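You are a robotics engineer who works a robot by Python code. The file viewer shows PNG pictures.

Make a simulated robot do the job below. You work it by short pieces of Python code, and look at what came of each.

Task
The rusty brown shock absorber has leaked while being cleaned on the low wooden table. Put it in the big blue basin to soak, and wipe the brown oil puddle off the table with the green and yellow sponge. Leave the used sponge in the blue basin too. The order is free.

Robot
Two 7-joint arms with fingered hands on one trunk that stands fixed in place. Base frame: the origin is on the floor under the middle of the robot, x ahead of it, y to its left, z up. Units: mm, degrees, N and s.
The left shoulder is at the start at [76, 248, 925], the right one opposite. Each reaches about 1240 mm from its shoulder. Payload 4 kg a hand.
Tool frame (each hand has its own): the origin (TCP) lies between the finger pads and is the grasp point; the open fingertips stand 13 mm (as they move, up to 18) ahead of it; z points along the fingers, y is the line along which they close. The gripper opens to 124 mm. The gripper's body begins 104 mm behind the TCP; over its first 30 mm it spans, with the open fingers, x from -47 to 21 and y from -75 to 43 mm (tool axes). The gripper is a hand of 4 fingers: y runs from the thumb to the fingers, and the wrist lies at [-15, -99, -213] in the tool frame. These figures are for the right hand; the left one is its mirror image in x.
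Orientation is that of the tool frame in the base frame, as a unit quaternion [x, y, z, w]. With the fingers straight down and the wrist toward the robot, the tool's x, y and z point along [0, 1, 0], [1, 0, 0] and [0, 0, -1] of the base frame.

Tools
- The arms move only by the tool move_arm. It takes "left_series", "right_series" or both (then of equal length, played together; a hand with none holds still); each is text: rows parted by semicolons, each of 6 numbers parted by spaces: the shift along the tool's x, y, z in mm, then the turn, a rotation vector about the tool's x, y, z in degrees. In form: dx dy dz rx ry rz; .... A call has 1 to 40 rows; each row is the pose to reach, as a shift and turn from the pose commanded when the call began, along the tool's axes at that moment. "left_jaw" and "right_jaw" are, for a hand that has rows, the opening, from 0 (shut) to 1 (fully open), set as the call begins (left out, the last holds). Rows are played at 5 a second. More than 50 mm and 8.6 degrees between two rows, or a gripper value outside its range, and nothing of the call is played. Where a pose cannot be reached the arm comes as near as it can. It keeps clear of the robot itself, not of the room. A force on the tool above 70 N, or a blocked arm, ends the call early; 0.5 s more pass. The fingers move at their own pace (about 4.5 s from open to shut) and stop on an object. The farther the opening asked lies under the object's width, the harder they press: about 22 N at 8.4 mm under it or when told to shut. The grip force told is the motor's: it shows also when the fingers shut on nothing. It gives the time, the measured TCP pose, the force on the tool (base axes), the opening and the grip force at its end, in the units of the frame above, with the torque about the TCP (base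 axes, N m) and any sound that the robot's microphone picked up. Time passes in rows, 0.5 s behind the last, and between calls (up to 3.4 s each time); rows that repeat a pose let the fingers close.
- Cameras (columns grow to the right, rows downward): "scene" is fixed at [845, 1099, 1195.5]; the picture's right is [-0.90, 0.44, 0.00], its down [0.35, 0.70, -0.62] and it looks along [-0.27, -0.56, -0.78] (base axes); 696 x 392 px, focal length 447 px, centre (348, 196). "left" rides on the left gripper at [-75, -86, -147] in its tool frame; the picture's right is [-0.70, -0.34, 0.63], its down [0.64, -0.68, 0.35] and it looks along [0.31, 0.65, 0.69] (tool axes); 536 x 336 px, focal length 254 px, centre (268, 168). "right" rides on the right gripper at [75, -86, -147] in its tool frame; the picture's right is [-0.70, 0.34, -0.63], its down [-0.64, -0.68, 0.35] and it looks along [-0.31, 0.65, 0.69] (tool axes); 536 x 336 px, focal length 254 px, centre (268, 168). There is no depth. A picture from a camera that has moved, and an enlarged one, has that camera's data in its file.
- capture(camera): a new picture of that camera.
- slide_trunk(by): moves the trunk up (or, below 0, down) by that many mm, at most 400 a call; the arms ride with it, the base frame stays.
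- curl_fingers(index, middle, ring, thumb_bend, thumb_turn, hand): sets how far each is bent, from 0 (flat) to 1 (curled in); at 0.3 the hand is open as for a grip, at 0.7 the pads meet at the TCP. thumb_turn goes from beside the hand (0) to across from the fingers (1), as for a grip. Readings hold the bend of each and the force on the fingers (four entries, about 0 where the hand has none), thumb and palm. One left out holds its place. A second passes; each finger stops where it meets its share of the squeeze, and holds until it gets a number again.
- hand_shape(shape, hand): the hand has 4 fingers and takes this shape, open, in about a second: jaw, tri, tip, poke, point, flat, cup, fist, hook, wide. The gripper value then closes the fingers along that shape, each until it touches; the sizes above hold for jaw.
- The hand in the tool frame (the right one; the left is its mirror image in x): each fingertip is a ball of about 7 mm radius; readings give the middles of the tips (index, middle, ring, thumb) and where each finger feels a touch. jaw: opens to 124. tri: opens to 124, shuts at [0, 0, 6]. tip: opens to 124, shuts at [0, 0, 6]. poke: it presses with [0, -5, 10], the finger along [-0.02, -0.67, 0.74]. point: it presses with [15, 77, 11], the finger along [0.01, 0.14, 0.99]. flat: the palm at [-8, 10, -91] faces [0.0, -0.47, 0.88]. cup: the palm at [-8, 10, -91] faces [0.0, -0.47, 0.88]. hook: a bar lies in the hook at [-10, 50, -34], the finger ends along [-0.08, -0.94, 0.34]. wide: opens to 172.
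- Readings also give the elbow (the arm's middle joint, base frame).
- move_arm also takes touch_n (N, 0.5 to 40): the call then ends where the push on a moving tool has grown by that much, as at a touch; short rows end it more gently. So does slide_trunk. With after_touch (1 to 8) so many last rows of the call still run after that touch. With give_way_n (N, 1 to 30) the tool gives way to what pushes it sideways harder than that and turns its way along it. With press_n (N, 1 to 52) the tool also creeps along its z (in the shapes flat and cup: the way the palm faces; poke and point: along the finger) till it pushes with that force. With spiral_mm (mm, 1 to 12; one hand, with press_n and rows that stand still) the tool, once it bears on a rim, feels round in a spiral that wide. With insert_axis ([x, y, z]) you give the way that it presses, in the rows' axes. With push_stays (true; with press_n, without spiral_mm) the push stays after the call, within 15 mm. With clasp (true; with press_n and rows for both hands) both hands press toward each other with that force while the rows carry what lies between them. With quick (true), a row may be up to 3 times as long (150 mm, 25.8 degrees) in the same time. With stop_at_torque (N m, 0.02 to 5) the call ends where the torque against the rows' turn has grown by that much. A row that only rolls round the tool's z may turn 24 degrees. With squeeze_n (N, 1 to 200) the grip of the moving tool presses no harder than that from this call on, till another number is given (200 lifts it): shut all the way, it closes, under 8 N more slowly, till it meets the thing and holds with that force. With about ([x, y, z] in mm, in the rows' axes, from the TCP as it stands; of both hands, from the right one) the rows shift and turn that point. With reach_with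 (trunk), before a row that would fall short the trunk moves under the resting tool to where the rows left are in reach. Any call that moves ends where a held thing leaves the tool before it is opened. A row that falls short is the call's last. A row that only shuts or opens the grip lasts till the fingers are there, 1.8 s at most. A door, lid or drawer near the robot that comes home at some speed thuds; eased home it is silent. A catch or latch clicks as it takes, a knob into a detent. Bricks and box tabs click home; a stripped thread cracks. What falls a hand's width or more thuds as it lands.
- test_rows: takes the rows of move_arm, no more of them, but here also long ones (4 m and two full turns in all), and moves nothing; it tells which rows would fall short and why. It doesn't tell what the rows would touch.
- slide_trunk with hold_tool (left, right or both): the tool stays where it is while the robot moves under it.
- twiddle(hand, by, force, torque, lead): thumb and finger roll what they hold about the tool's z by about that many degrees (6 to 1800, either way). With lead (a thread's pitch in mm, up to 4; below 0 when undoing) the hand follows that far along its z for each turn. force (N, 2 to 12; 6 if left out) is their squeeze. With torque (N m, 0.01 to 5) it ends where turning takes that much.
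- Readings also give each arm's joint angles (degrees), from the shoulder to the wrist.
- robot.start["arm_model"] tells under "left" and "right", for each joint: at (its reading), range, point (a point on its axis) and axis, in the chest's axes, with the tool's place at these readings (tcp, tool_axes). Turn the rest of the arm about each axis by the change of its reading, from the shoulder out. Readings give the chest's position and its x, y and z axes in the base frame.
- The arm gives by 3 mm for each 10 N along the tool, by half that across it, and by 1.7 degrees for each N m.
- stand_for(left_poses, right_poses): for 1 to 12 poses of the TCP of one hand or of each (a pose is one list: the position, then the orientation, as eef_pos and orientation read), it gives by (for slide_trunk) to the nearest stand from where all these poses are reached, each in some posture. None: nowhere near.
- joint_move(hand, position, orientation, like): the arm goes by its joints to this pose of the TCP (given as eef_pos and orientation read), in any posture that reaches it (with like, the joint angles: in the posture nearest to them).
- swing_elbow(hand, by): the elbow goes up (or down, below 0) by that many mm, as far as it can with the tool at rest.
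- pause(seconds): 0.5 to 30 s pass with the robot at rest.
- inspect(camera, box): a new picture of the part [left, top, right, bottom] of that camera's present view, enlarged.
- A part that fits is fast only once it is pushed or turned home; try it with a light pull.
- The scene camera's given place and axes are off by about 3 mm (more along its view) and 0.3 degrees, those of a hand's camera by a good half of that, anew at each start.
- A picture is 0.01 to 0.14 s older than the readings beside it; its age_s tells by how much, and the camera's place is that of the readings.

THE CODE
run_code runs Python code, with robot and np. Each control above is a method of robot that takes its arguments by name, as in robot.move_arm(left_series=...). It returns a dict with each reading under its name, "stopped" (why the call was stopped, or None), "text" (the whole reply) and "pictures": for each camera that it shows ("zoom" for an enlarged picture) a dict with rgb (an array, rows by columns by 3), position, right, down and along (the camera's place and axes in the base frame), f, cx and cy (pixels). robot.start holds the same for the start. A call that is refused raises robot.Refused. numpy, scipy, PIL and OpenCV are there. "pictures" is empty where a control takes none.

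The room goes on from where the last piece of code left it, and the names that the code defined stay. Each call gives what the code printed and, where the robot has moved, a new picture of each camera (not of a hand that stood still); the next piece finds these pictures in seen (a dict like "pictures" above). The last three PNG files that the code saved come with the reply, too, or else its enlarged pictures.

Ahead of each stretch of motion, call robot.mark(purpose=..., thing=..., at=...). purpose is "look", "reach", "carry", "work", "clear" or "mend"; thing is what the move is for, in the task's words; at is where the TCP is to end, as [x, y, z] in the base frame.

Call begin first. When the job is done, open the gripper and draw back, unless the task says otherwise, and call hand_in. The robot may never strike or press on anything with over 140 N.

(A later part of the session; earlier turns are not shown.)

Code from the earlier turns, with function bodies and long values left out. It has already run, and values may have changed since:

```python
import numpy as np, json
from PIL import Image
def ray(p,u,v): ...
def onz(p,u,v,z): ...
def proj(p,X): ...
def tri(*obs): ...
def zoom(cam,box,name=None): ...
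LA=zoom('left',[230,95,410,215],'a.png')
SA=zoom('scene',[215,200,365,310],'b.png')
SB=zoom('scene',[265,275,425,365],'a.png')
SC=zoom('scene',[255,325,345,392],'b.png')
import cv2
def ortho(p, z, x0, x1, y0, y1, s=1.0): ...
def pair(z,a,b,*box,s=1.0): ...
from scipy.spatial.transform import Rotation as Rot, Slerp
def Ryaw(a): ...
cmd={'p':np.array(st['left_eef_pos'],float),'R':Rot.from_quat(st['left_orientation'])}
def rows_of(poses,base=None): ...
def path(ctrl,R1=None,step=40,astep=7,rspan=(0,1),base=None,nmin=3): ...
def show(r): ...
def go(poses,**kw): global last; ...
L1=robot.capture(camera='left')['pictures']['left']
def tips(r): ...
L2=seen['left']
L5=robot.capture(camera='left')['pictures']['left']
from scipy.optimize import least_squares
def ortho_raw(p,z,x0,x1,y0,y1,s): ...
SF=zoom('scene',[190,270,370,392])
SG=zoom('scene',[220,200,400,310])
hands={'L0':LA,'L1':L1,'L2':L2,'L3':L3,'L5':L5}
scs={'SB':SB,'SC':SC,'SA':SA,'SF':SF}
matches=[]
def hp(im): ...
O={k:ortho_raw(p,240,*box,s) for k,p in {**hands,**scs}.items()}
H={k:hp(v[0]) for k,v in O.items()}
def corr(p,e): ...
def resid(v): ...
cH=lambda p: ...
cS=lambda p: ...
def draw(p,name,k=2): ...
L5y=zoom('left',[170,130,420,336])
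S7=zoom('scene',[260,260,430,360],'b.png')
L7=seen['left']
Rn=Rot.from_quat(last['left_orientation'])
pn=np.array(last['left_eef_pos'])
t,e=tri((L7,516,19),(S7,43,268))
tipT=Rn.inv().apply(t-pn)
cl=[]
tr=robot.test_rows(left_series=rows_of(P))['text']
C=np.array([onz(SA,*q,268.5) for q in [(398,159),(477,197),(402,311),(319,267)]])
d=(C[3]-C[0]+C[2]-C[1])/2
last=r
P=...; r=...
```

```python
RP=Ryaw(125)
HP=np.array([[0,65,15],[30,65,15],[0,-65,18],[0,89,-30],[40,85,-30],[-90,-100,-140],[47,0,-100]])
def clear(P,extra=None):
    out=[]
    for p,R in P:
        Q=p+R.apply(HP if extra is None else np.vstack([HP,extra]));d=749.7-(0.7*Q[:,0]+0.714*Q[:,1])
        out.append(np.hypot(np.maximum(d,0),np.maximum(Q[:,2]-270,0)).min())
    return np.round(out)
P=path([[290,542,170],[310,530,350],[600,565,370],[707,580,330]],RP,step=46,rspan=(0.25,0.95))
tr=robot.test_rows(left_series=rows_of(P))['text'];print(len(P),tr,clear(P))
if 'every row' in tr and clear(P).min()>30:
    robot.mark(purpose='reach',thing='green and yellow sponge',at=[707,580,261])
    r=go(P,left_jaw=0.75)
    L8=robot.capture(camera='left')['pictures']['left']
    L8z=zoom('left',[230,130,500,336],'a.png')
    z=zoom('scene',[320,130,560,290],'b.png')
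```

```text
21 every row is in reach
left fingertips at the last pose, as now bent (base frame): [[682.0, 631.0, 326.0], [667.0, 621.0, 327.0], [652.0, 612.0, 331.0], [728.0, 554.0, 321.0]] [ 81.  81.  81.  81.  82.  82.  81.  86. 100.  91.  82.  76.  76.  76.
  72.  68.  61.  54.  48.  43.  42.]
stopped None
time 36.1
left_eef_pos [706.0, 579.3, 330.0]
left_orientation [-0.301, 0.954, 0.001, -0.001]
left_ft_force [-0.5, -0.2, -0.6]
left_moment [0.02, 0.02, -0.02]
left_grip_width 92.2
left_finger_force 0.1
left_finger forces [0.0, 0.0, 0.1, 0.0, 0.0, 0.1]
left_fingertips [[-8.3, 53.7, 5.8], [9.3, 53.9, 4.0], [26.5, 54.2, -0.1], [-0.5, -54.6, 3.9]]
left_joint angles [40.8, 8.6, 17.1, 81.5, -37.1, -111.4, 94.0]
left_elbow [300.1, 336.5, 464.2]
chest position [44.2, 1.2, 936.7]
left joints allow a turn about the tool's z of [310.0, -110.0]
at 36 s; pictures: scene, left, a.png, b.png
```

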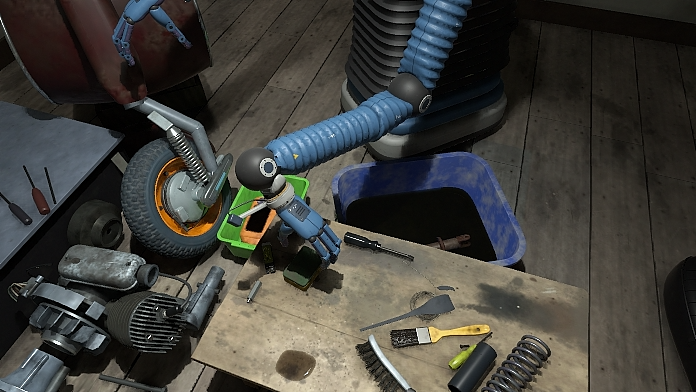

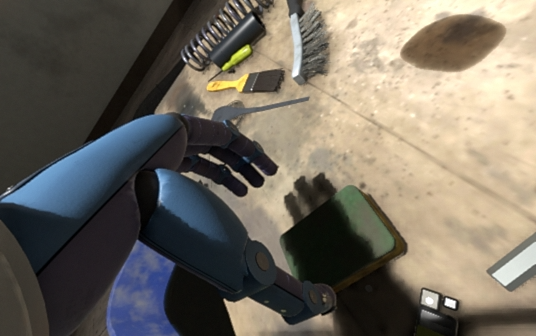

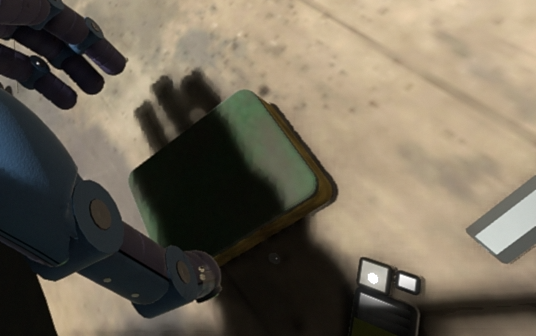

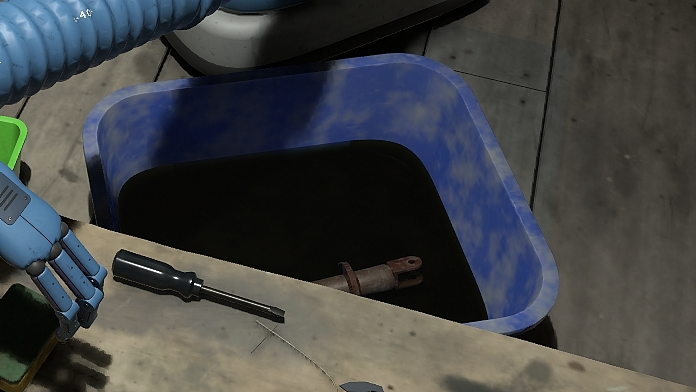

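```python
for n,a,b in [('B',(126,174),(477,197)),('C',(246,85),(402,311)),('D',(323,188),(319,267))]:
    print(n,tri((L8z,*a),(SA,*b)),tri((cH(L8z),*a),(cS(SA),*b)),onz(L8z,*a,268.5))
print('bottom D',onz(L8z,337,197,238.5))
# table height from hand views only
box=(760,900,690,820)
for k,p in [('L1',L1),('L2',L2),('L5',L5)]:
    for zt in (234,237,240,243):
        cs=[]
        for q in (p,L8):
            im,ok=ortho_raw(q,zt,*box,2);g=im[...,2]/np.median(im[...,2]);m=((g<0.62)&ok).astype(np.uint8)
            n,lab=cv2.connectedComponents(m);l=lab[100,170];I,J=np.nonzero(lab==l);cs.append((box[0]+I.mean()/2,box[2]+J.mean()/2,len(I)/4))
        print(k,zt,np.array(cs).ravel())
```

```text
B (array([648.1, 578.5, 263.7]), [1.2, 1.2]) (array([653.8, 574.9, 266.5]), [1.5, 1.5]) [653.2 578.4 268.5]
C (array([725.4, 631.5, 259.9]), [0.5, 0.5]) (array([730.1, 627.7, 262.2]), [0.3, 0.3]) [729.6 628.4 268.5]
D (array([762.1, 577. , 257.7]), [0.8, 0.8]) (array([766.8, 573.8, 261. ]), [0.3, 0.3]) [765.6 575.8 268.5]
bottom D [764.2 575.4 238.5]
L1 234 [ 813.7  778.4 3248.   811.8  775.3 3644.5]
L1 237 [ 812.6  776.7 3175.   811.9  772.5 3459.8]
L1 240 [ 811.5  775.  3104.2  812.2  769.6 3176. ]
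L1 243 [ 810.4  773.3 3030.5  812.5  766.6 2789. ]
L2 234 [ 814.2  777.1 3403.8  811.8  775.3 3644.5]
L2 237 [ 812.6  774.5 3249.2  811.9  772.5 3459.8]
L2 240 [ 811.   771.9 3080.5  812.2  769.6 3176. ]
L2 243 [ 809.4  769.3 2908.2  812.5  766.6 2789. ]
L5 234 [ 813.6  777.2 3851.2  811.8  775.3 3644.5]
L5 237 [ 812.4  774.9 3744.5  811.9  772.5 3459.8]
L5 240 [ 811.2  772.6 3636.5  812.2  769.6 3176. ]
L5 243 [ 810.   770.3 3533.5  812.5  766.6 2789. ]
at 36 s; pictures: none, as the robot has not moved
```

```python
L8b=zoom('left',[280,0,536,170])
hands['L8']=L8;scs['SG']=SG
box=(600,1000,380,860);s=2
for k,p in [('L8',L8),('SG',SG)]:
    O[k]=ortho_raw(p,240,*box,s);H[k]=hp(O[k][0])
n0=len(matches)
for hk in ['L8']:
  for sk in scs:
    for i in range(60,740,30):
      for j in range(60,900,30):
        w=28;m=26
        x=box[0]+i/s;y=box[2]+j/s
        if not(775<0.7*x+0.714*y<1160) or (0.673*x-0.74*y)>160: continue
        if not(O[hk][1][i-w:i+w,j-w:j+w].all() and O[sk][1][i-w-12:i+w+12,j-w-12:j+w+12].all()):continue
        if O[hk][0][i-w-6:i+w+6,j-w-6:j+w+6].mean(-1).min()<55 or O[sk][0][i-w-6:i+w+6,j-w-6:j+w+6].mean(-1).min()<35: continue
        res=cv2.matchTemplate(H[sk][i-w-m:i+w+m,j-w-m:j+w+m],H[hk][i-w:i+w,j-w:j+w],cv2.TM_CCOEFF_NORMED)
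        _,mx,_,loc=cv2.minMaxLoc(res)
        if mx>0.72:
            d=np.array([loc[1]-m,loc[0]-m])/s
            matches.append((hk,proj(hands[hk],[x,y,240]),sk,proj(scs[sk],[x+d[0],y+d[1],240]),d))
print(len(matches)-n0,np.median([m[4] for m in matches[n0:]],0))
hk_=list(hands)
r5=dict(left_orientation=[0.131,0.991,0.001,0.001],left_eef_pos=[677.2,715.2,303.8],left_fingertips=[[-7.6,48.3,5.2],[9.1,49.1,4.8],[25.6,49.9,0.3],[-0.3,-49.8,4.0]])
def resid2(v):
    q=corr(L5y,v[:6])
    return np.r_[resid(v),np.concatenate([(proj(q,t)-proj(L5y,t)+[1,0])/2 for t in tips(r5)])]
v0=np.zeros(13+6*len(hk_));v0[12]=238
sol=least_squares(resid2,v0);sd=np.sqrt(np.diag(np.linalg.inv(sol.jac.T@sol.jac)))
print(np.round(sol.x[:13],2).tolist(),np.round(sd[:13],2).tolist())
EH,ES=sol.x[:6],sol.x[6:12];E8=EH+sol.x[-6:];ZT=sol.x[12]
for n,a,b in [('B',(126,174),(477,197)),('C',(246,85),(402,311)),('D',(323,188),(319,267))]:
    print(n,tri((corr(L8z,E8),*a),(cS(SA),*b)))
def gam(im,g=0.6): return (255*(np.asarray(im)/255.)**g).astype(np.uint8)
Image.fromarray(gam(np.hstack([ortho(p,ZT+30,631,790,500,660,3) for p in (cS(SA),corr(L8z,E8),cH(LA))]))).save('a.png')
```

```text
138 [-2.5  8. ]
[-0.03, -1.11, -3.83, -0.23, 0.2, -0.01, -0.29, -0.02, -2.54, 0.15, -0.39, -0.12, 238.35] [0.51, 0.51, 0.82, 0.09, 0.07, 0.1, 1.85, 1.83, 1.86, 0.09, 0.1, 0.11, 0.94]
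B (array([655.4, 577. , 271.1]), [1.5, 1.5])
C (array([731.3, 629.6, 266.7]), [0.0, 0.0])
D (array([768.1, 576.1, 266.2]), [0.1, 0.1])
at 36 s; pictures: a.png
```

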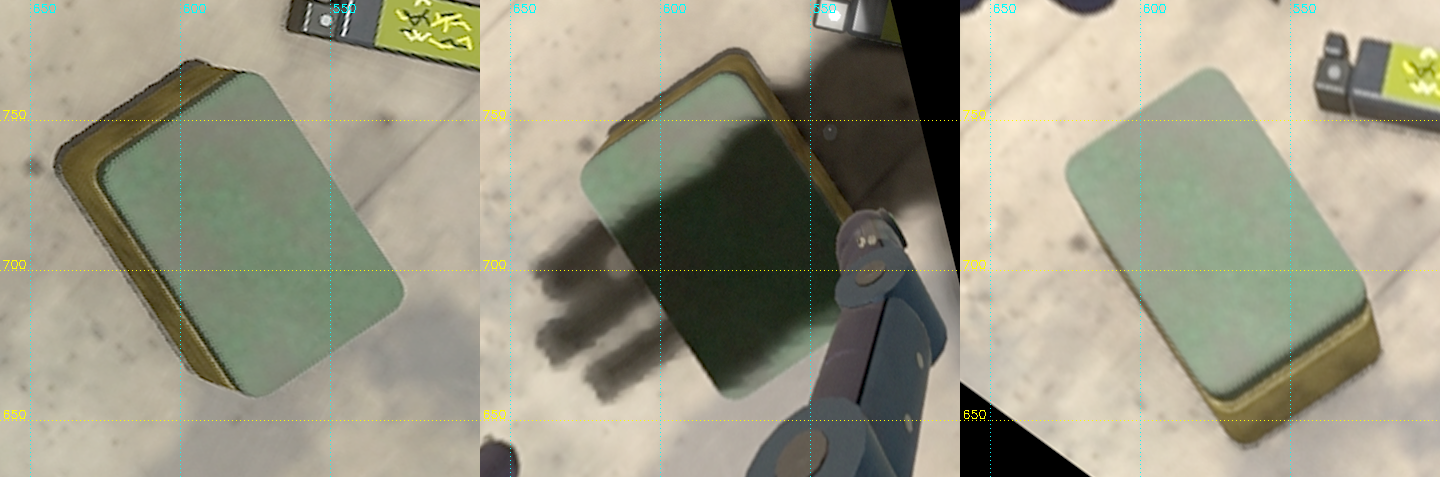

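```python
robot.mark(purpose='reach',thing='green and yellow sponge',at=[713,579,259])
r=go(path([[713,579,258.5]],step=18))
if not r['stopped'] and np.linalg.norm(r['left_ft_force'])<3 and abs(r['left_eef_pos'][2]-259)<2.6:
    r=go([(cmd['p'],cmd['R'])],left_jaw=0,squeeze_n=16)
L9=robot.capture(camera='left')['pictures']['left']
z=zoom('left',[170,100,450,336],'a.png')
S9=zoom('scene',[255,220,365,305],'b.png')
```

```text
stopped None
time 37.7
left_eef_pos [711.9, 580.9, 258.6]
left_orientation [-0.301, 0.954, 0.001, -0.001]
left_ft_force [0.0, 0.0, 0.3]
left_moment [-0.01, -0.02, 0.0]
left_grip_width 92.2
left_finger_force 0.1
left_finger forces [0.1, 0.0, 0.0, 0.0, 0.0, 0.0]
left_fingertips [[-8.3, 53.7, 5.8], [9.3, 53.9, 4.0], [26.5, 54.2, -0.1], [-0.5, -54.6, 3.9]]
left_joint angles [40.8, 8.1, 17.4, 73.3, -36.0, -104.6, 99.1]
left_elbow [297.5, 330.7, 463.5]
chest position [44.2, 1.2, 936.9]
left joints allow a turn about the tool's z of [300.0, -100.0]
stopped None
time 42.2
left_eef_pos [713.0, 578.5, 259.7]
left_orientation [-0.3, 0.954, 0.0, 0.0]
left_ft_force [-1.0, 0.6, 3.3]
left_moment [-0.08, -0.05, 0.0]
left_grip_width 33.6
left_finger_force 15.9
left_finger forces [0.0, 0.0, 0.0, 0.0, 0.0, 0.0]
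left_fingertips [[-7.2, 5.0, 3.9], [8.6, 3.5, 3.2], [26.0, 2.9, -1.1], [-1.9, -41.7, 6.2]]
left_joint angles [40.7, 8.0, 17.4, 73.4, -36.0, -104.6, 99.0]
left_elbow [297.6, 330.4, 460.8]
chest position [44.0, 1.0, 936.9]
left_mean force [-0.46, 0.46, 1.15]
left joints allow a turn about the tool's z of [300.0, -100.0]
at 42 s; pictures: scene, left, a.png, b.png
```

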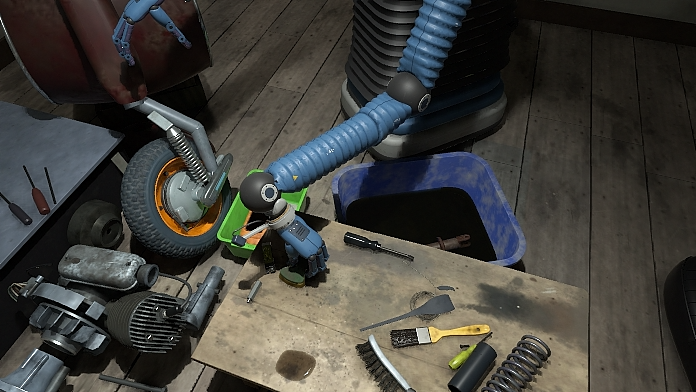

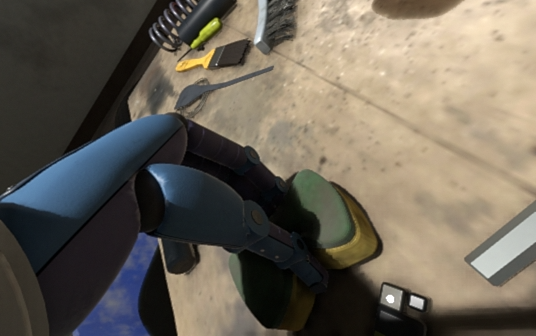

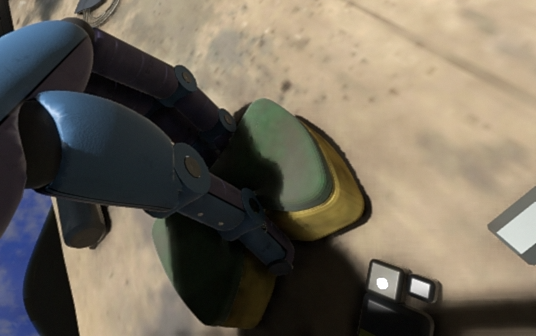

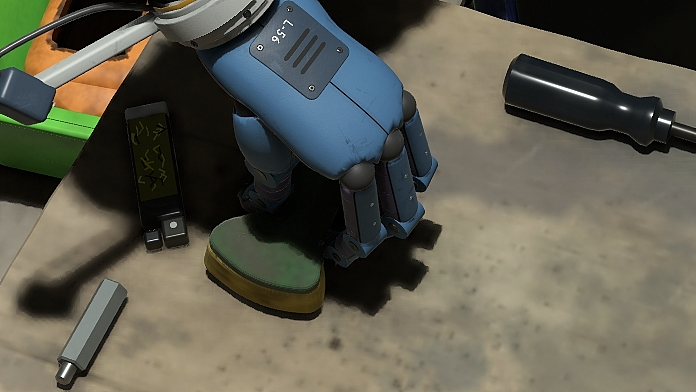

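```python
A=onz(cS(SF),62,283,ZT);B=onz(cS(SF),340,389,ZT);ua=(A-B);ua[2]=0;ua/=np.linalg.norm(ua);un=np.array([-ua[1],ua[0],0])
print(A,B,ua*100,un*100,'edge n',A@un,'end a',A@ua)
im,ok=ortho_raw(cS(SC),ZT,760,870,725,815,2);g=im[...,2]/np.median(im[...,2][ok]);m=((im[...,2]<85)&ok).astype(np.uint8)
n_,lab=cv2.connectedComponents(m);I,J=np.nonzero(lab==lab[110,95]);PU=np.stack([760+I/2,725+J/2,0*I],1)
print('puddle',PU.mean(0),len(I)/4,'a',(PU@ua).min(),(PU@ua).max(),'n',(PU@un).min(),(PU@un).max())
for nm,q in [('bristle',(388,312)),('bristle2',(402,365))]:
    X=onz(cS(SB),*q,ZT+10);print(nm,X,X@ua,X@un)
X=onz(cS(SA),197,368,ZT+5);print('hex',X@ua,X@un)
def an(a,n,z): return ua*a+un*n+np.array([0,0,z])
RW=Ryaw(np.degrees(np.arctan2(un[1],un[0])))
ac=((PU@ua).min()+(PU@ua).max())/2;nc=((PU@un).min()+(PU@un).max())/2
tgt=an(ac+85,nc+12,278)
P=path([[716,584,310],[tgt[0]-10,tgt[1]-10,310],tgt],RW,step=25,rspan=(0.12,0.92))
tr=robot.test_rows(left_series=rows_of(P+[(an(ac+85,nc+25,250),RW),(an(ac-50,nc+40,250),RW)]))['text'];print(len(P),tgt,tr)
if 'every row' in tr and 2500<len(I)/4<4000:
    robot.mark(purpose='carry',thing='green and yellow sponge',at=[float(tgt[0]),float(tgt[1]),257])
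    r=go(P)
    z=zoom('left',[170,100,450,336],'a.png')
    S10=zoom('scene',[200,280,340,392],'b.png')
```

```text
[1010.2  662.3  238.4] [867.3 805.9 238.4] [ 70.6 -70.9   0. ] [70.9 70.6  0. ] edge n 1183.1910228166564 end a 243.42041681654598
puddle [814.4 771.7   0. ] 3139.25 a -11.234110149810888 63.33884262437311 n 1096.0495055657595 1152.3138382602529
bristle [688.  795.6 248.4] -78.34018658906832 1048.9296486098258
bristle2 [693.4 821.7 248.4] -93.06102491996856 1071.1572634580402
hex 185.32998972336463 1032.6999838879904
22 [883.5 723.  278. ] every row is in reach
left fingertips at the last pose, as now bent (base frame): [[815.0, 838.0, 247.0], [803.0, 848.0, 246.0], [791.0, 860.0, 251.0], [779.0, 808.0, 245.0]]
stopped None
time 46.9
left_eef_pos [882.2, 723.9, 280.3]
left_orientation [0.384, 0.923, 0.0, 0.001]
left_ft_force [-0.4, -0.4, 3.3]
left_moment [-0.09, 0.1, -0.01]
left_grip_width 15.8
left_finger_force 15.9
left_finger forces [0.1, 0.1, 0.0, 0.0, 0.0, 0.0]
left_fingertips [[-8.6, -4.2, 4.2], [9.3, -1.5, 4.3], [27.0, 0.1, -0.8], [2.1, -28.5, 7.9]]
left_joint angles [51.1, 27.0, 4.9, 51.1, 1.8, -54.6, 30.9]
left_elbow [354.1, 487.5, 552.8]
chest position [44.0, 2.7, 936.6]
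left joints allow a turn about the tool's z of [70.0, -60.0]
at 47 s; pictures: scene, left, a.png, b.png
```

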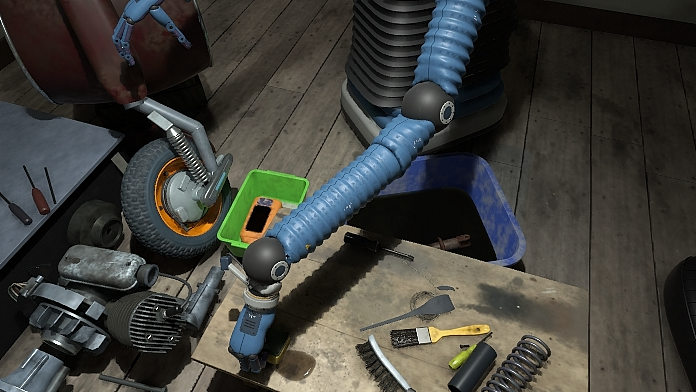

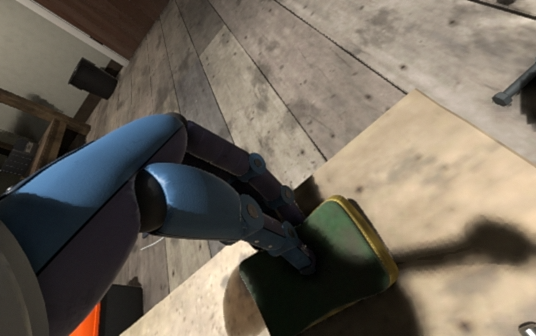

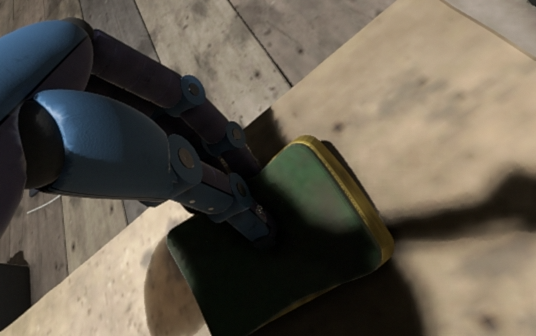

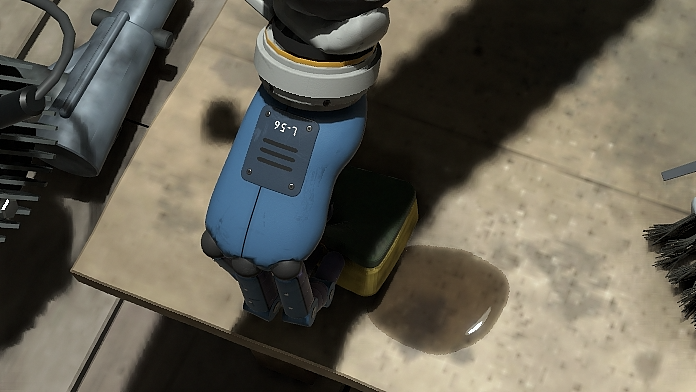

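```python
L10=zoom('left',[200,160,420,336]);Image.fromarray(gam(L10['rgb'],0.5)).resize((1072,672),Image.LANCZOS).save('a.png')
S10b=zoom('scene',[235,318,325,382]);Image.fromarray(gam(S10b['rgb'],0.5)).resize((1392,784),Image.LANCZOS).save('b.png')
Rn=Rot.from_quat(last['left_orientation']);pn=np.array(last['left_eef_pos'])
X,e=tri((cH(z),166,235),(cS(S10),375,268));print(X,e,Rn.inv().apply(X-pn))
def onx(p,u_,v_,x):
    o,d=ray(p,u_,v_);o=Rn.inv().apply(o-pn);d=Rn.inv().apply(d);return o+d*(x-o[0])/d[0]
for zz in (255,260,265,270,275,280,285):
    print(zz,[Rn.inv().apply(onz(p,*q,zz)-pn) for p,q in [(cH(z),(303,141)),(cH(z),(384,258)),(cS(S10),(417,190))]])
```

```text
[843.6 756.4 281.3] [0.8, 0.8] [50.3 -4.5 -1.1]
255 [array([-36.2,   4.4,  25.4]), array([-37.4, -60.7,  25.3]), array([ 48.1, -64.4,  25.2])]
260 [array([-37.4,   1.8,  20.4]), array([-38.6, -61.5,  20.3]), array([ 49.4, -62.8,  20.2])]
265 [array([-38.5,  -0.8,  15.4]), array([-39.7, -62.3,  15.3]), array([ 50.7, -61.2,  15.2])]
270 [array([-39.7,  -3.4,  10.4]), array([-40.9, -63. ,  10.3]), array([ 51.9, -59.6,  10.2])]
275 [array([-40.9,  -6. ,   5.4]), array([-42. , -63.8,   5.3]), array([ 53.2, -58. ,   5.2])]
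280 [array([-42.1,  -8.7,   0.4]), array([-43.1, -64.5,   0.3]), array([ 54.5, -56.3,   0.2])]
285 [array([-43.2, -11.3,  -4.6]), array([-44.3, -65.3,  -4.7]), array([ 55.8, -54.7,  -4.8])]
at 47 s; pictures: a.png, b.png
```

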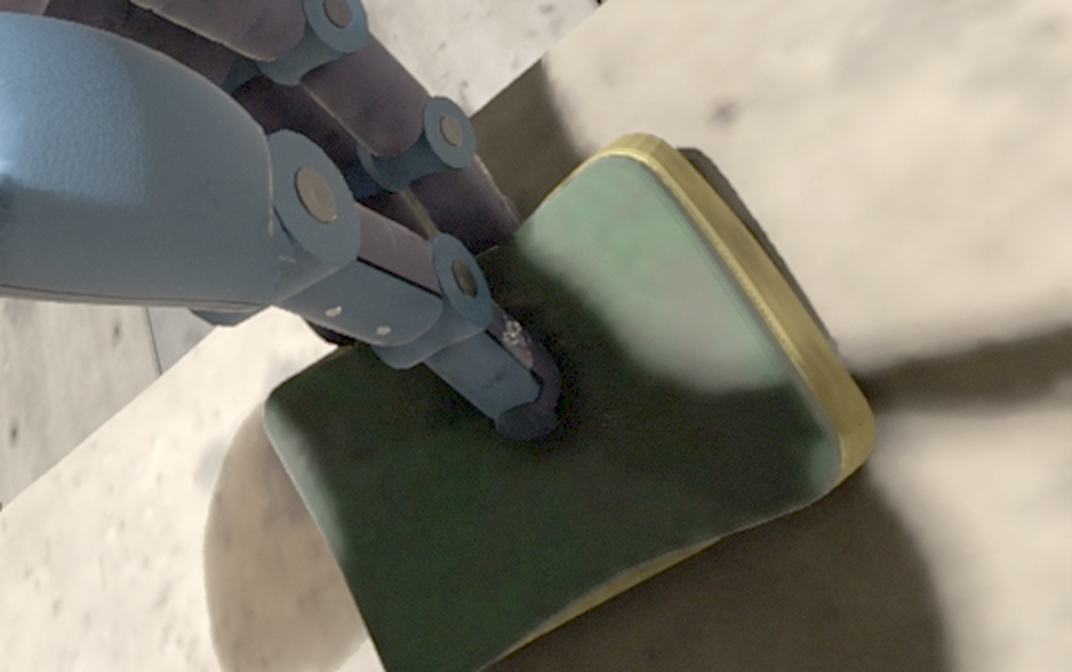

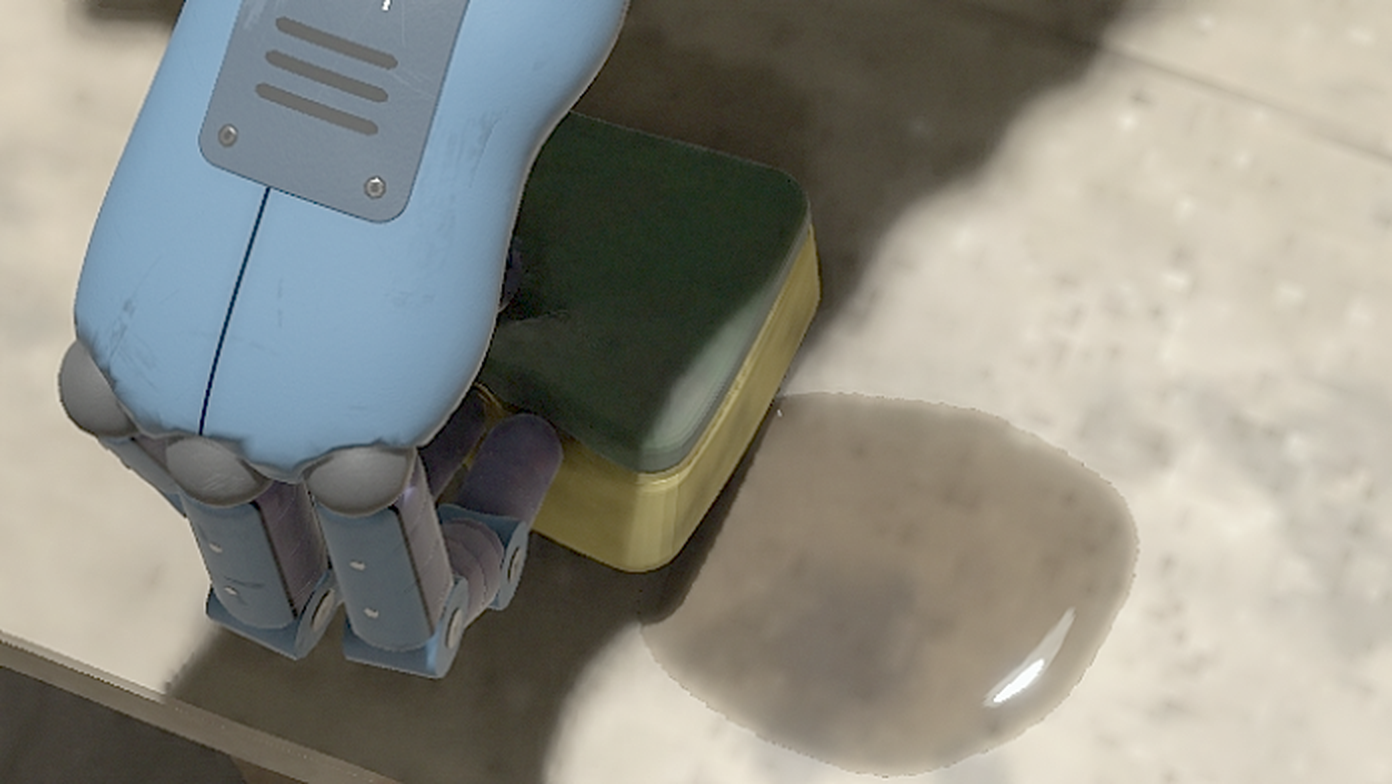

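```python
tgt=an(ac+85,nc+16,267)
robot.mark(purpose='work',thing='brown oil puddle',at=[float(v) for v in tgt])
P=path([tgt],step=5)
r=go(P)
L11=zoom('left',[200,140,440,336]);Image.fromarray(gam(L11['rgb'],0.6)).save('a.png')
S11=zoom('scene',[215,305,345,392]);Image.fromarray(gam(S11['rgb'],0.6)).save('b.png')
```

```text
stopped None
time 48.0
left_eef_pos [886.6, 725.1, 271.4]
left_orientation [0.384, 0.923, -0.001, 0.001]
left_ft_force [0.0, 0.5, 6.0]
left_moment [-0.17, 0.27, -0.01]
left_grip_width 15.8
left_finger_force 16.2
left_finger forces [0.0, 0.1, 0.0, 0.1, 0.1, 0.0]
left_fingertips [[-8.6, -4.2, 4.2], [8.7, -3.2, 4.0], [27.0, 0.1, -0.8], [2.1, -28.5, 7.9]]
left_joint angles [52.3, 26.9, 4.6, 48.2, 1.7, -52.8, 30.7]
left_elbow [357.9, 486.3, 561.0]
chest position [43.7, 2.4, 936.6]
left joints allow a turn about the tool's z of [70.0, -50.0]
at 48 s; pictures: scene, left, a.png, b.png
```

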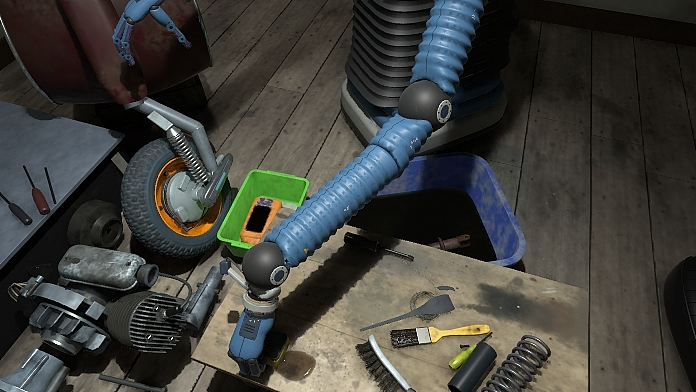

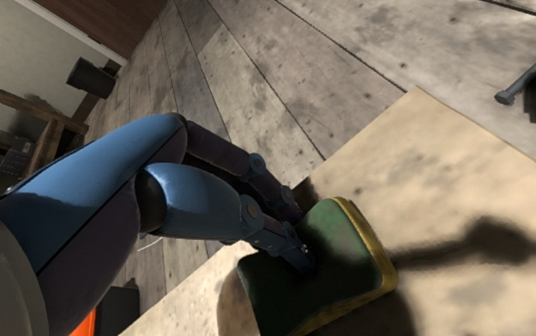

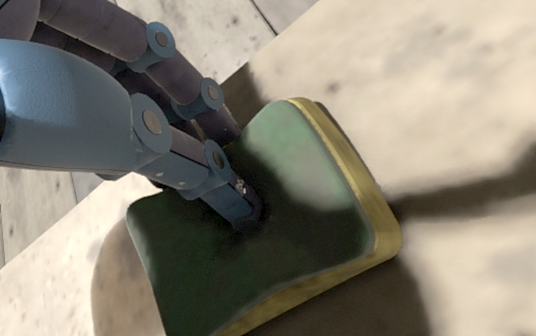

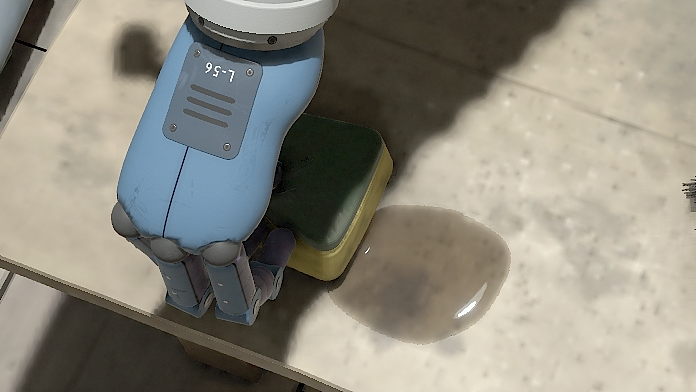

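```python
zw=262
end=an(ac+100,1145,zw)
robot.mark(purpose='work',thing='brown oil puddle',at=[float(v) for v in end])
P=path([an(100,1147,zw),an(60,1170,zw),an(-12,1170,zw),an(-12,1143,zw),an(50,1145,zw),end],step=12)
print(len(P))
r=go(P)
L12=zoom('left',[170,140,440,336]);Image.fromarray(gam(L12['rgb'],0.6)).save('a.png')
S12=zoom('scene',[215,295,375,392],'b.png')
```

```text
32
stopped None
time 54.7
left_eef_pos [899.1, 720.7, 268.8]
left_orientation [0.386, 0.922, -0.001, -0.002]
left_ft_force [-4.1, 4.6, 11.2]
left_moment [-0.1, 0.4, -0.22]
left_grip_width 13.0
left_finger_force 16.3
left_finger forces [0.0, 0.0, 0.0, 0.0, 0.0, 0.0]
left_fingertips [[-7.2, -7.7, 2.1], [9.3, -2.3, 3.0], [25.9, 0.3, -1.3], [6.2, -27.1, 6.6]]
left_joint angles [54.5, 26.5, 3.2, 44.7, 1.1, -51.3, 31.0]
left_elbow [377.4, 482.0, 568.3]
chest position [43.2, 2.0, 936.8]
left joints allow a turn about the tool's z of [60.0, -50.0]
at 55 s; pictures: scene, left, a.png, b.png
```

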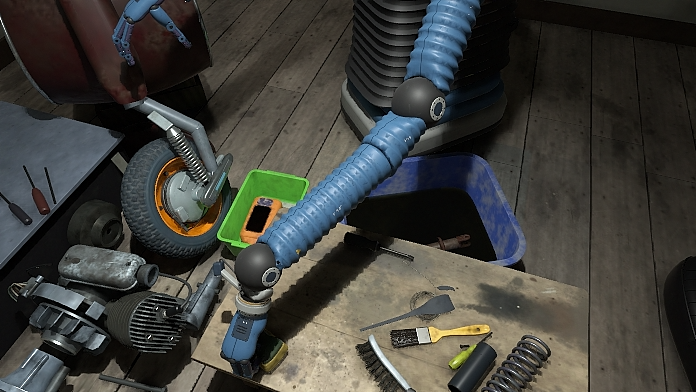

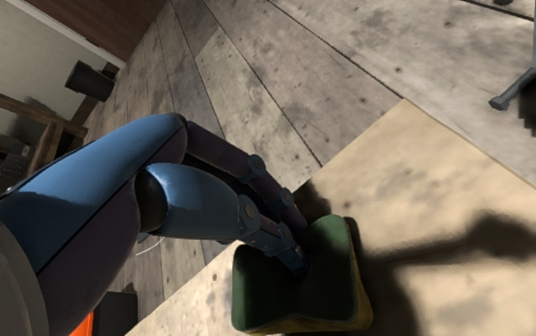

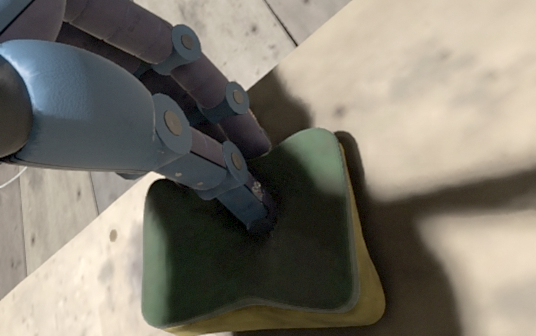

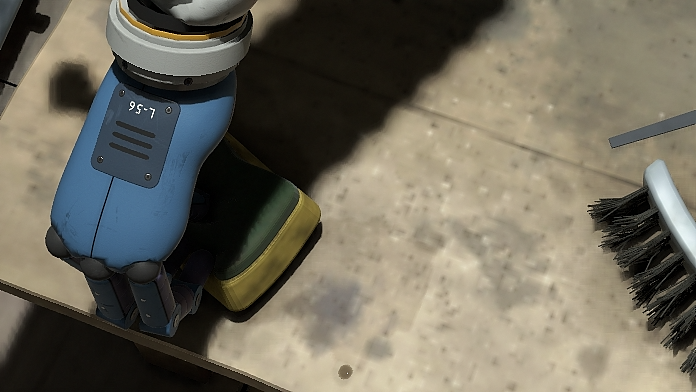

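```python
S13=zoom('scene',[255,325,345,392])
Image.fromarray(np.vstack([np.asarray(S13['rgb']),np.asarray(SC['rgb'])]).astype(np.uint8)).resize((1044,1176),Image.LANCZOS).save('a.png')
X=onz(cS(S12),346,372,ZT);print(X,X@ua,X@un)
X=onz(cH(L12),113,235,ZT);print(X,X@ua,X@un)
Rn=Rot.from_quat(last['left_orientation']);pn=np.array(last['left_eef_pos']);print(pn@ua,pn@un)
for q in [(232,313),(322,218)]:
    X=onz(cS(S12),*q,ZT+6);print(Rn.inv().apply(X-pn),X@ua,X@un)
for q in [(380,315),(340,140)]:
    X=onz(cH(L12),*q,ZT+3);print(Rn.inv().apply(X-pn),X@ua,X@un)
print(Rn.inv().apply(last['left_ft_force']),Rn.inv().apply(last['left_moment'])*1000)
```

```text
[833.3 813.7 238.4] 11.323202167277657 1164.6124344039054
[834.7 812.6 238.4] 13.110923813859328 1164.9035363039793
123.68178035248322 1145.6404834016823
[46.7 12.9 24.5] 77.01703173588513 1158.665742505967
[ 70.  -47.4  24.8] 53.36223244157063 1098.5185653750477
[-10.6 -74.3  27.7] 133.7750023686416 1071.1907787668226
[-32.9 -15.8  27.4] 156.40549998170454 1129.580101363488
[  6.2   0.3 -11.2] [354.5 210.2 220.3]
at 55 s; pictures: a.png
```

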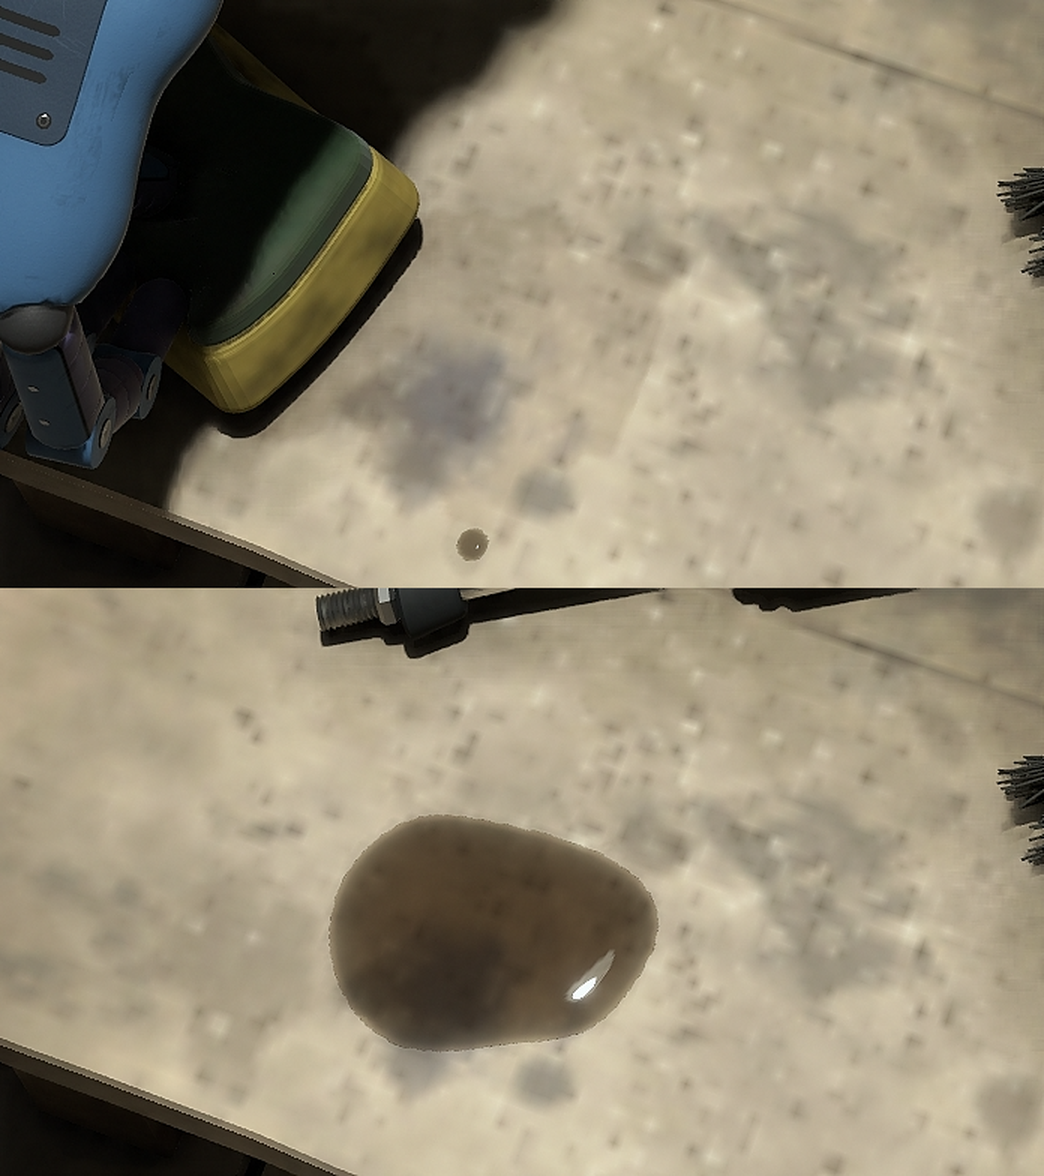

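```python
def ratio(a,b,name):
    A_=cv2.GaussianBlur(np.asarray(a['rgb']).astype(np.float32),(0,0),1.5)+2;B_=cv2.GaussianBlur(np.asarray(b['rgb']).astype(np.float32),(0,0),1.5)+2
    q=A_/B_;q/=np.median(q[100:350,520:640].reshape(-1,3),0)
    Image.fromarray(np.clip(128+(q-1)*600,0,255).astype(np.uint8)).resize((1044,588)).save(name);return q
q=ratio(S13,SC,'a.png')
im=np.asarray(S13['rgb']).astype(float);Image.fromarray(np.clip((im-110)*2.6,0,255).astype(np.uint8)).resize((1044,588)).save('b.png')
```

```text
at 55 s; pictures: a.png, b.png
```

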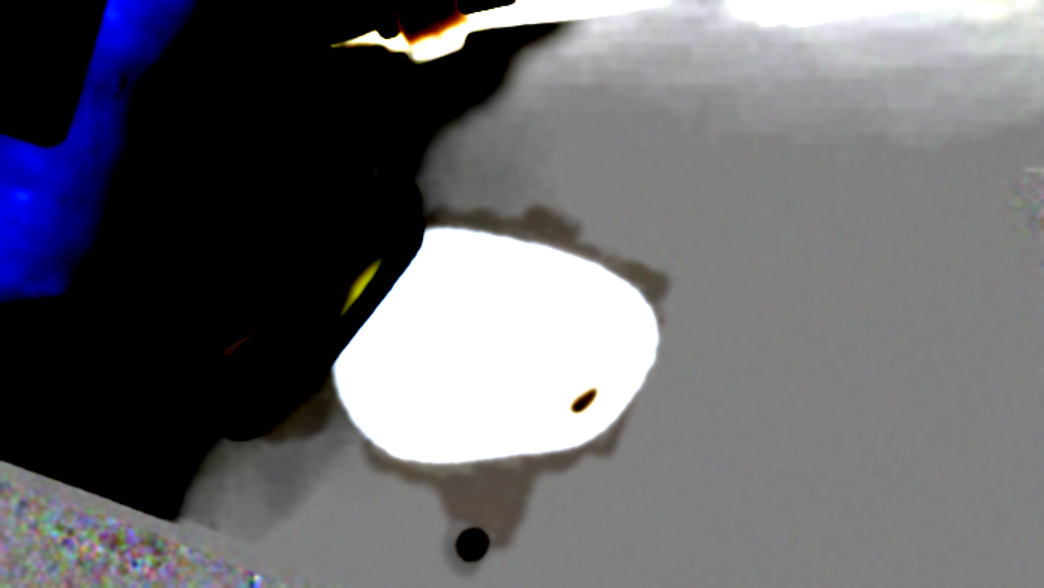

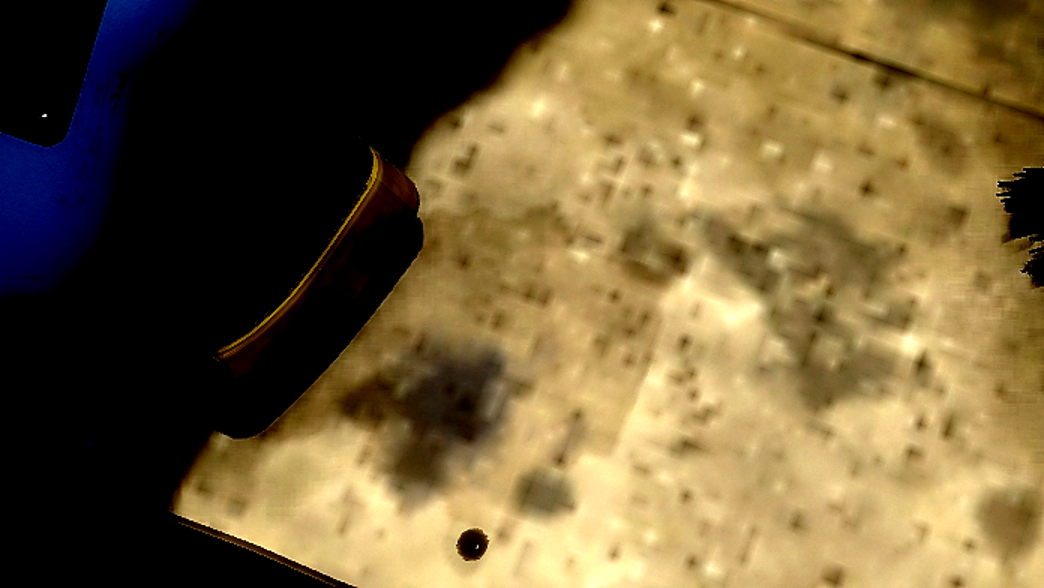

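```python
zw=263
end=an(70,1060,315)
robot.mark(purpose='work',thing='brown oil puddle',at=[float(v) for v in end])
P=path([an(105,1160,zw),an(65,1191,zw),an(-14,1191,zw),an(-22,1148,zw),an(50,1150,zw),an(100,1150,zw),an(108,1145,300),end],step=15)
tr=robot.test_rows(left_series=rows_of(P))['text'];print(len(P),tr)
print(np.array([[p@ua,p@un,p[2]] for p,_ in P]).round(0).tolist())
if 'every row' in tr:
    r=go(P)
    L14=zoom('left',[170,140,440,336]);Image.fromarray(gam(L14['rgb'],0.6)).save('c.png')
    S14=zoom('scene',[255,325,345,392],'b.png');q=ratio(S14,SC,'a.png')
```

```text
37 every row is in reach
left fingertips at the last pose, as now bent (base frame): [[800.0, 689.0, 313.0], [791.0, 703.0, 313.0], [782.0, 718.0, 317.0], [776.0, 684.0, 309.0]]
[[125.0, 1145.0, 262.0], [123.0, 1147.0, 262.0], [120.0, 1149.0, 262.0], [116.0, 1153.0, 262.0], [110.0, 1157.0, 263.0], [103.0, 1162.0, 263.0], [94.0, 1168.0, 263.0], [85.0, 1176.0, 263.0], [73.0, 1183.0, 263.0], [59.0, 1187.0, 263.0], [44.0, 1190.0, 263.0], [29.0, 1191.0, 263.0], [14.0, 1191.0, 263.0], [-0.0, 1188.0, 263.0], [-13.0, 1180.0, 263.0], [-18.0, 1167.0, 263.0], [-12.0, 1154.0, 263.0], [2.0, 1149.0, 263.0], [17.0, 1149.0, 263.0], [32.0, 1149.0, 263.0], [46.0, 1150.0, 263.0], [61.0, 1150.0, 263.0], [76.0, 1150.0, 263.0], [91.0, 1150.0, 266.0], [102.0, 1148.0, 275.0], [104.0, 1144.0, 288.0], [100.0, 1132.0, 296.0], [95.0, 1119.0, 301.0], [90.0, 1106.0, 305.0], [86.0, 1096.0, 308.0], [82.0, 1086.0, 310.0], [78.0, 1078.0, 312.0], [75.0, 1072.0, 313.0], [73.0, 1067.0, 314.0], [71.0, 1063.0, 314.0], [70.0, 1061.0, 315.0], [70.0, 1060.0, 315.0]]
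stopped None
time 62.6
left_eef_pos [798.5, 698.4, 315.6]
left_orientation [0.382, 0.924, 0.002, 0.003]
left_ft_force [0.0, -0.2, 0.2]
left_moment [0.03, 0.03, -0.01]
left_grip_width 8.6
left_finger_force 15.9
left_finger forces [0.1, 0.0, 0.1, 0.1, 0.0, 0.0]
left_fingertips [[-8.5, -4.9, 2.4], [9.0, -3.7, 3.1], [26.2, -1.1, -1.6], [1.7, -21.8, 8.0]]
left_joint angles [37.4, 28.3, 8.5, 73.9, 4.2, -65.2, 33.1]
left_elbow [256.0, 495.8, 508.0]
chest position [44.1, 3.3, 935.8]
left joints allow a turn about the tool's z of [130.0, -120.0]
at 63 s; pictures: scene, left, c.png, b.png, a.png
```

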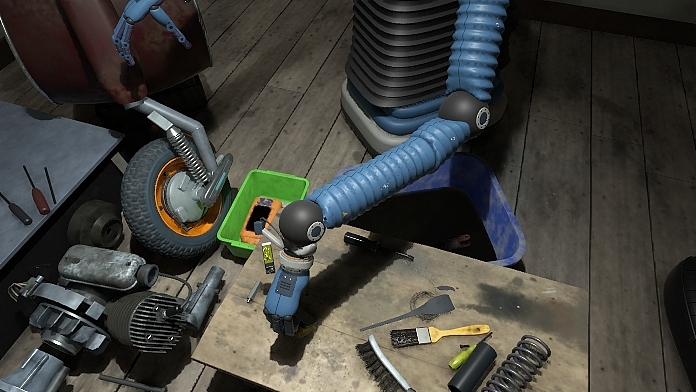

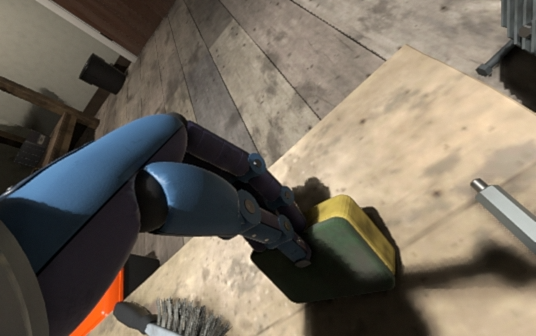

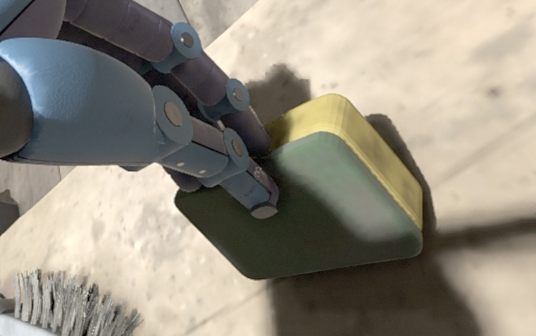

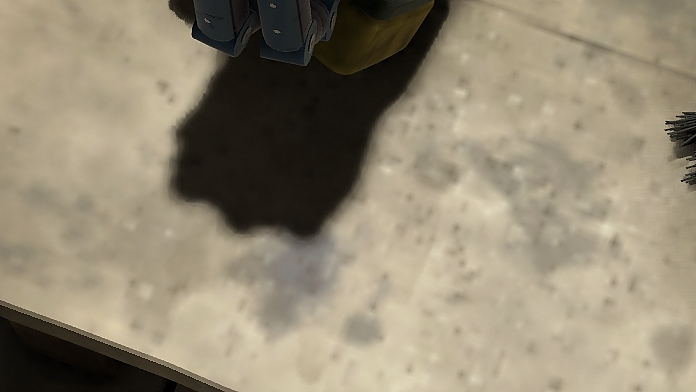

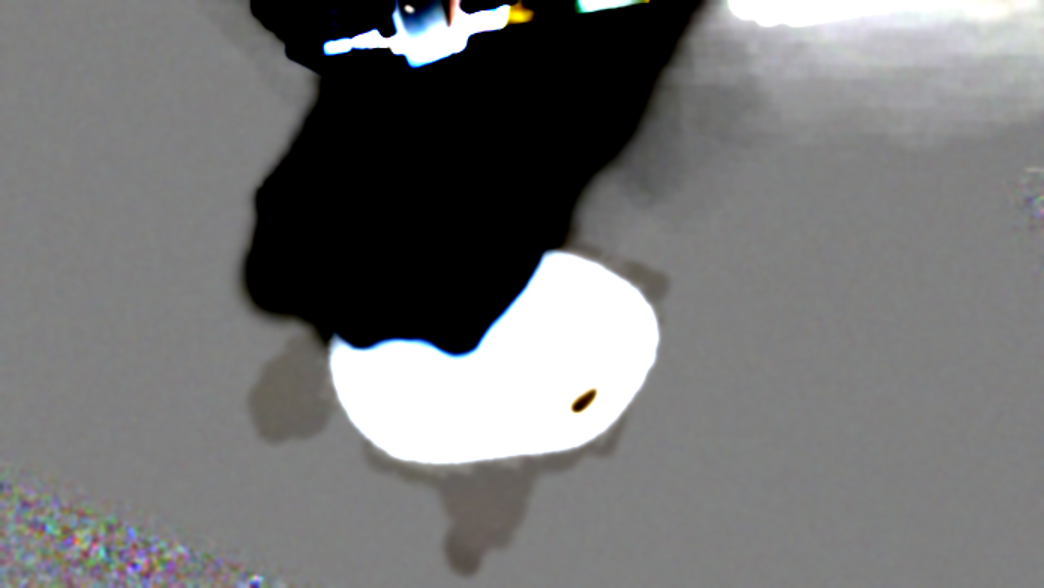

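```python
acc=np.mean([np.asarray(robot.inspect(camera='scene',box=[262,322,332,372])['pictures']['zoom']['rgb']).astype(float) for _ in range(3)],0)
Image.fromarray(np.clip(acc*5,0,255).astype(np.uint8)).save('a.png')
SP=np.array([[-45,-65,45],[55,-65,45],[-45,-35,70],[55,-35,70],[-45,20,25],[55,20,25]])
HP=np.array([[0,10,15],[30,10,15],[0,-30,18],[0,60,-30],[40,60,-30],[-90,-100,-140],[47,0,-100]])
P=path([[720,660,365],[440,510,370],[372,476,330],[375,478,170],[375,478,52]],step=38)
print(len(P),robot.test_rows(left_series=rows_of(P))['text'],clear(P,SP))
```

```text
27 every row is in reach
left fingertips at the last pose, as now bent (base frame): [[377.0, 469.0, 49.0], [366.0, 481.0, 49.0], [356.0, 496.0, 54.0], [358.0, 464.0, 44.0]] [  0.   0.   0.   0.   2.  10.  17.  23.  26.  27.  28.  38.  68.  80.
 100. 116. 104.  91.  87.  86.  86.  86.  86.  85.  85.  85.  85.]
at 63 s; pictures: scene, a.png
```

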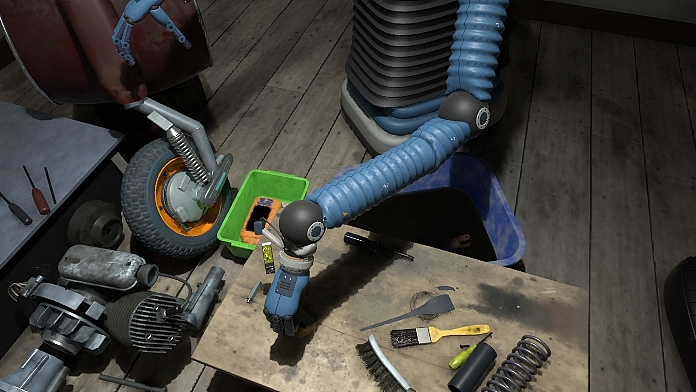

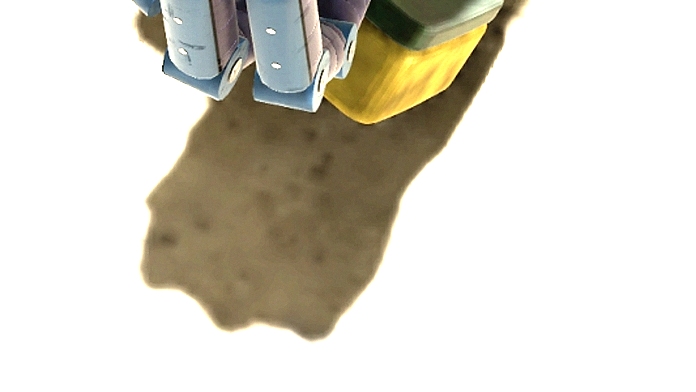

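```python
robot.mark(purpose='carry',thing='used sponge',at=[375,478,52])
r=go(P)
S15=zoom('scene',[255,325,345,392],'b.png')
S15f=zoom('scene',[190,270,370,392]);q=ratio(S15f,SF,'a.png')
z=zoom('scene',[320,130,560,290],'c.png')
```

```text
stopped None
time 68.4
left_eef_pos [376.4, 479.5, 54.2]
left_orientation [0.383, 0.924, -0.001, 0.0]
left_ft_force [2.6, 0.5, 5.8]
left_moment [0.0, 0.03, 0.0]
left_grip_width 8.4
left_finger_force 16.3
left_finger forces [0.0, 0.0, 0.0, 0.0, 0.0, 0.1]
left_fingertips [[-8.5, -4.9, 2.4], [9.0, -3.7, 3.1], [26.2, -1.1, -1.6], [1.7, -21.8, 8.0]]
left_joint angles [-10.7, 12.7, 7.4, 98.3, -17.1, -44.9, 57.7]
left_elbow [-142.5, 367.1, 466.2]
chest position [41.3, 0.8, 936.7]
left joints allow a turn about the tool's z of [340.0, -30.0]
at 68 s; pictures: scene, left, b.png, a.png, c.png
```

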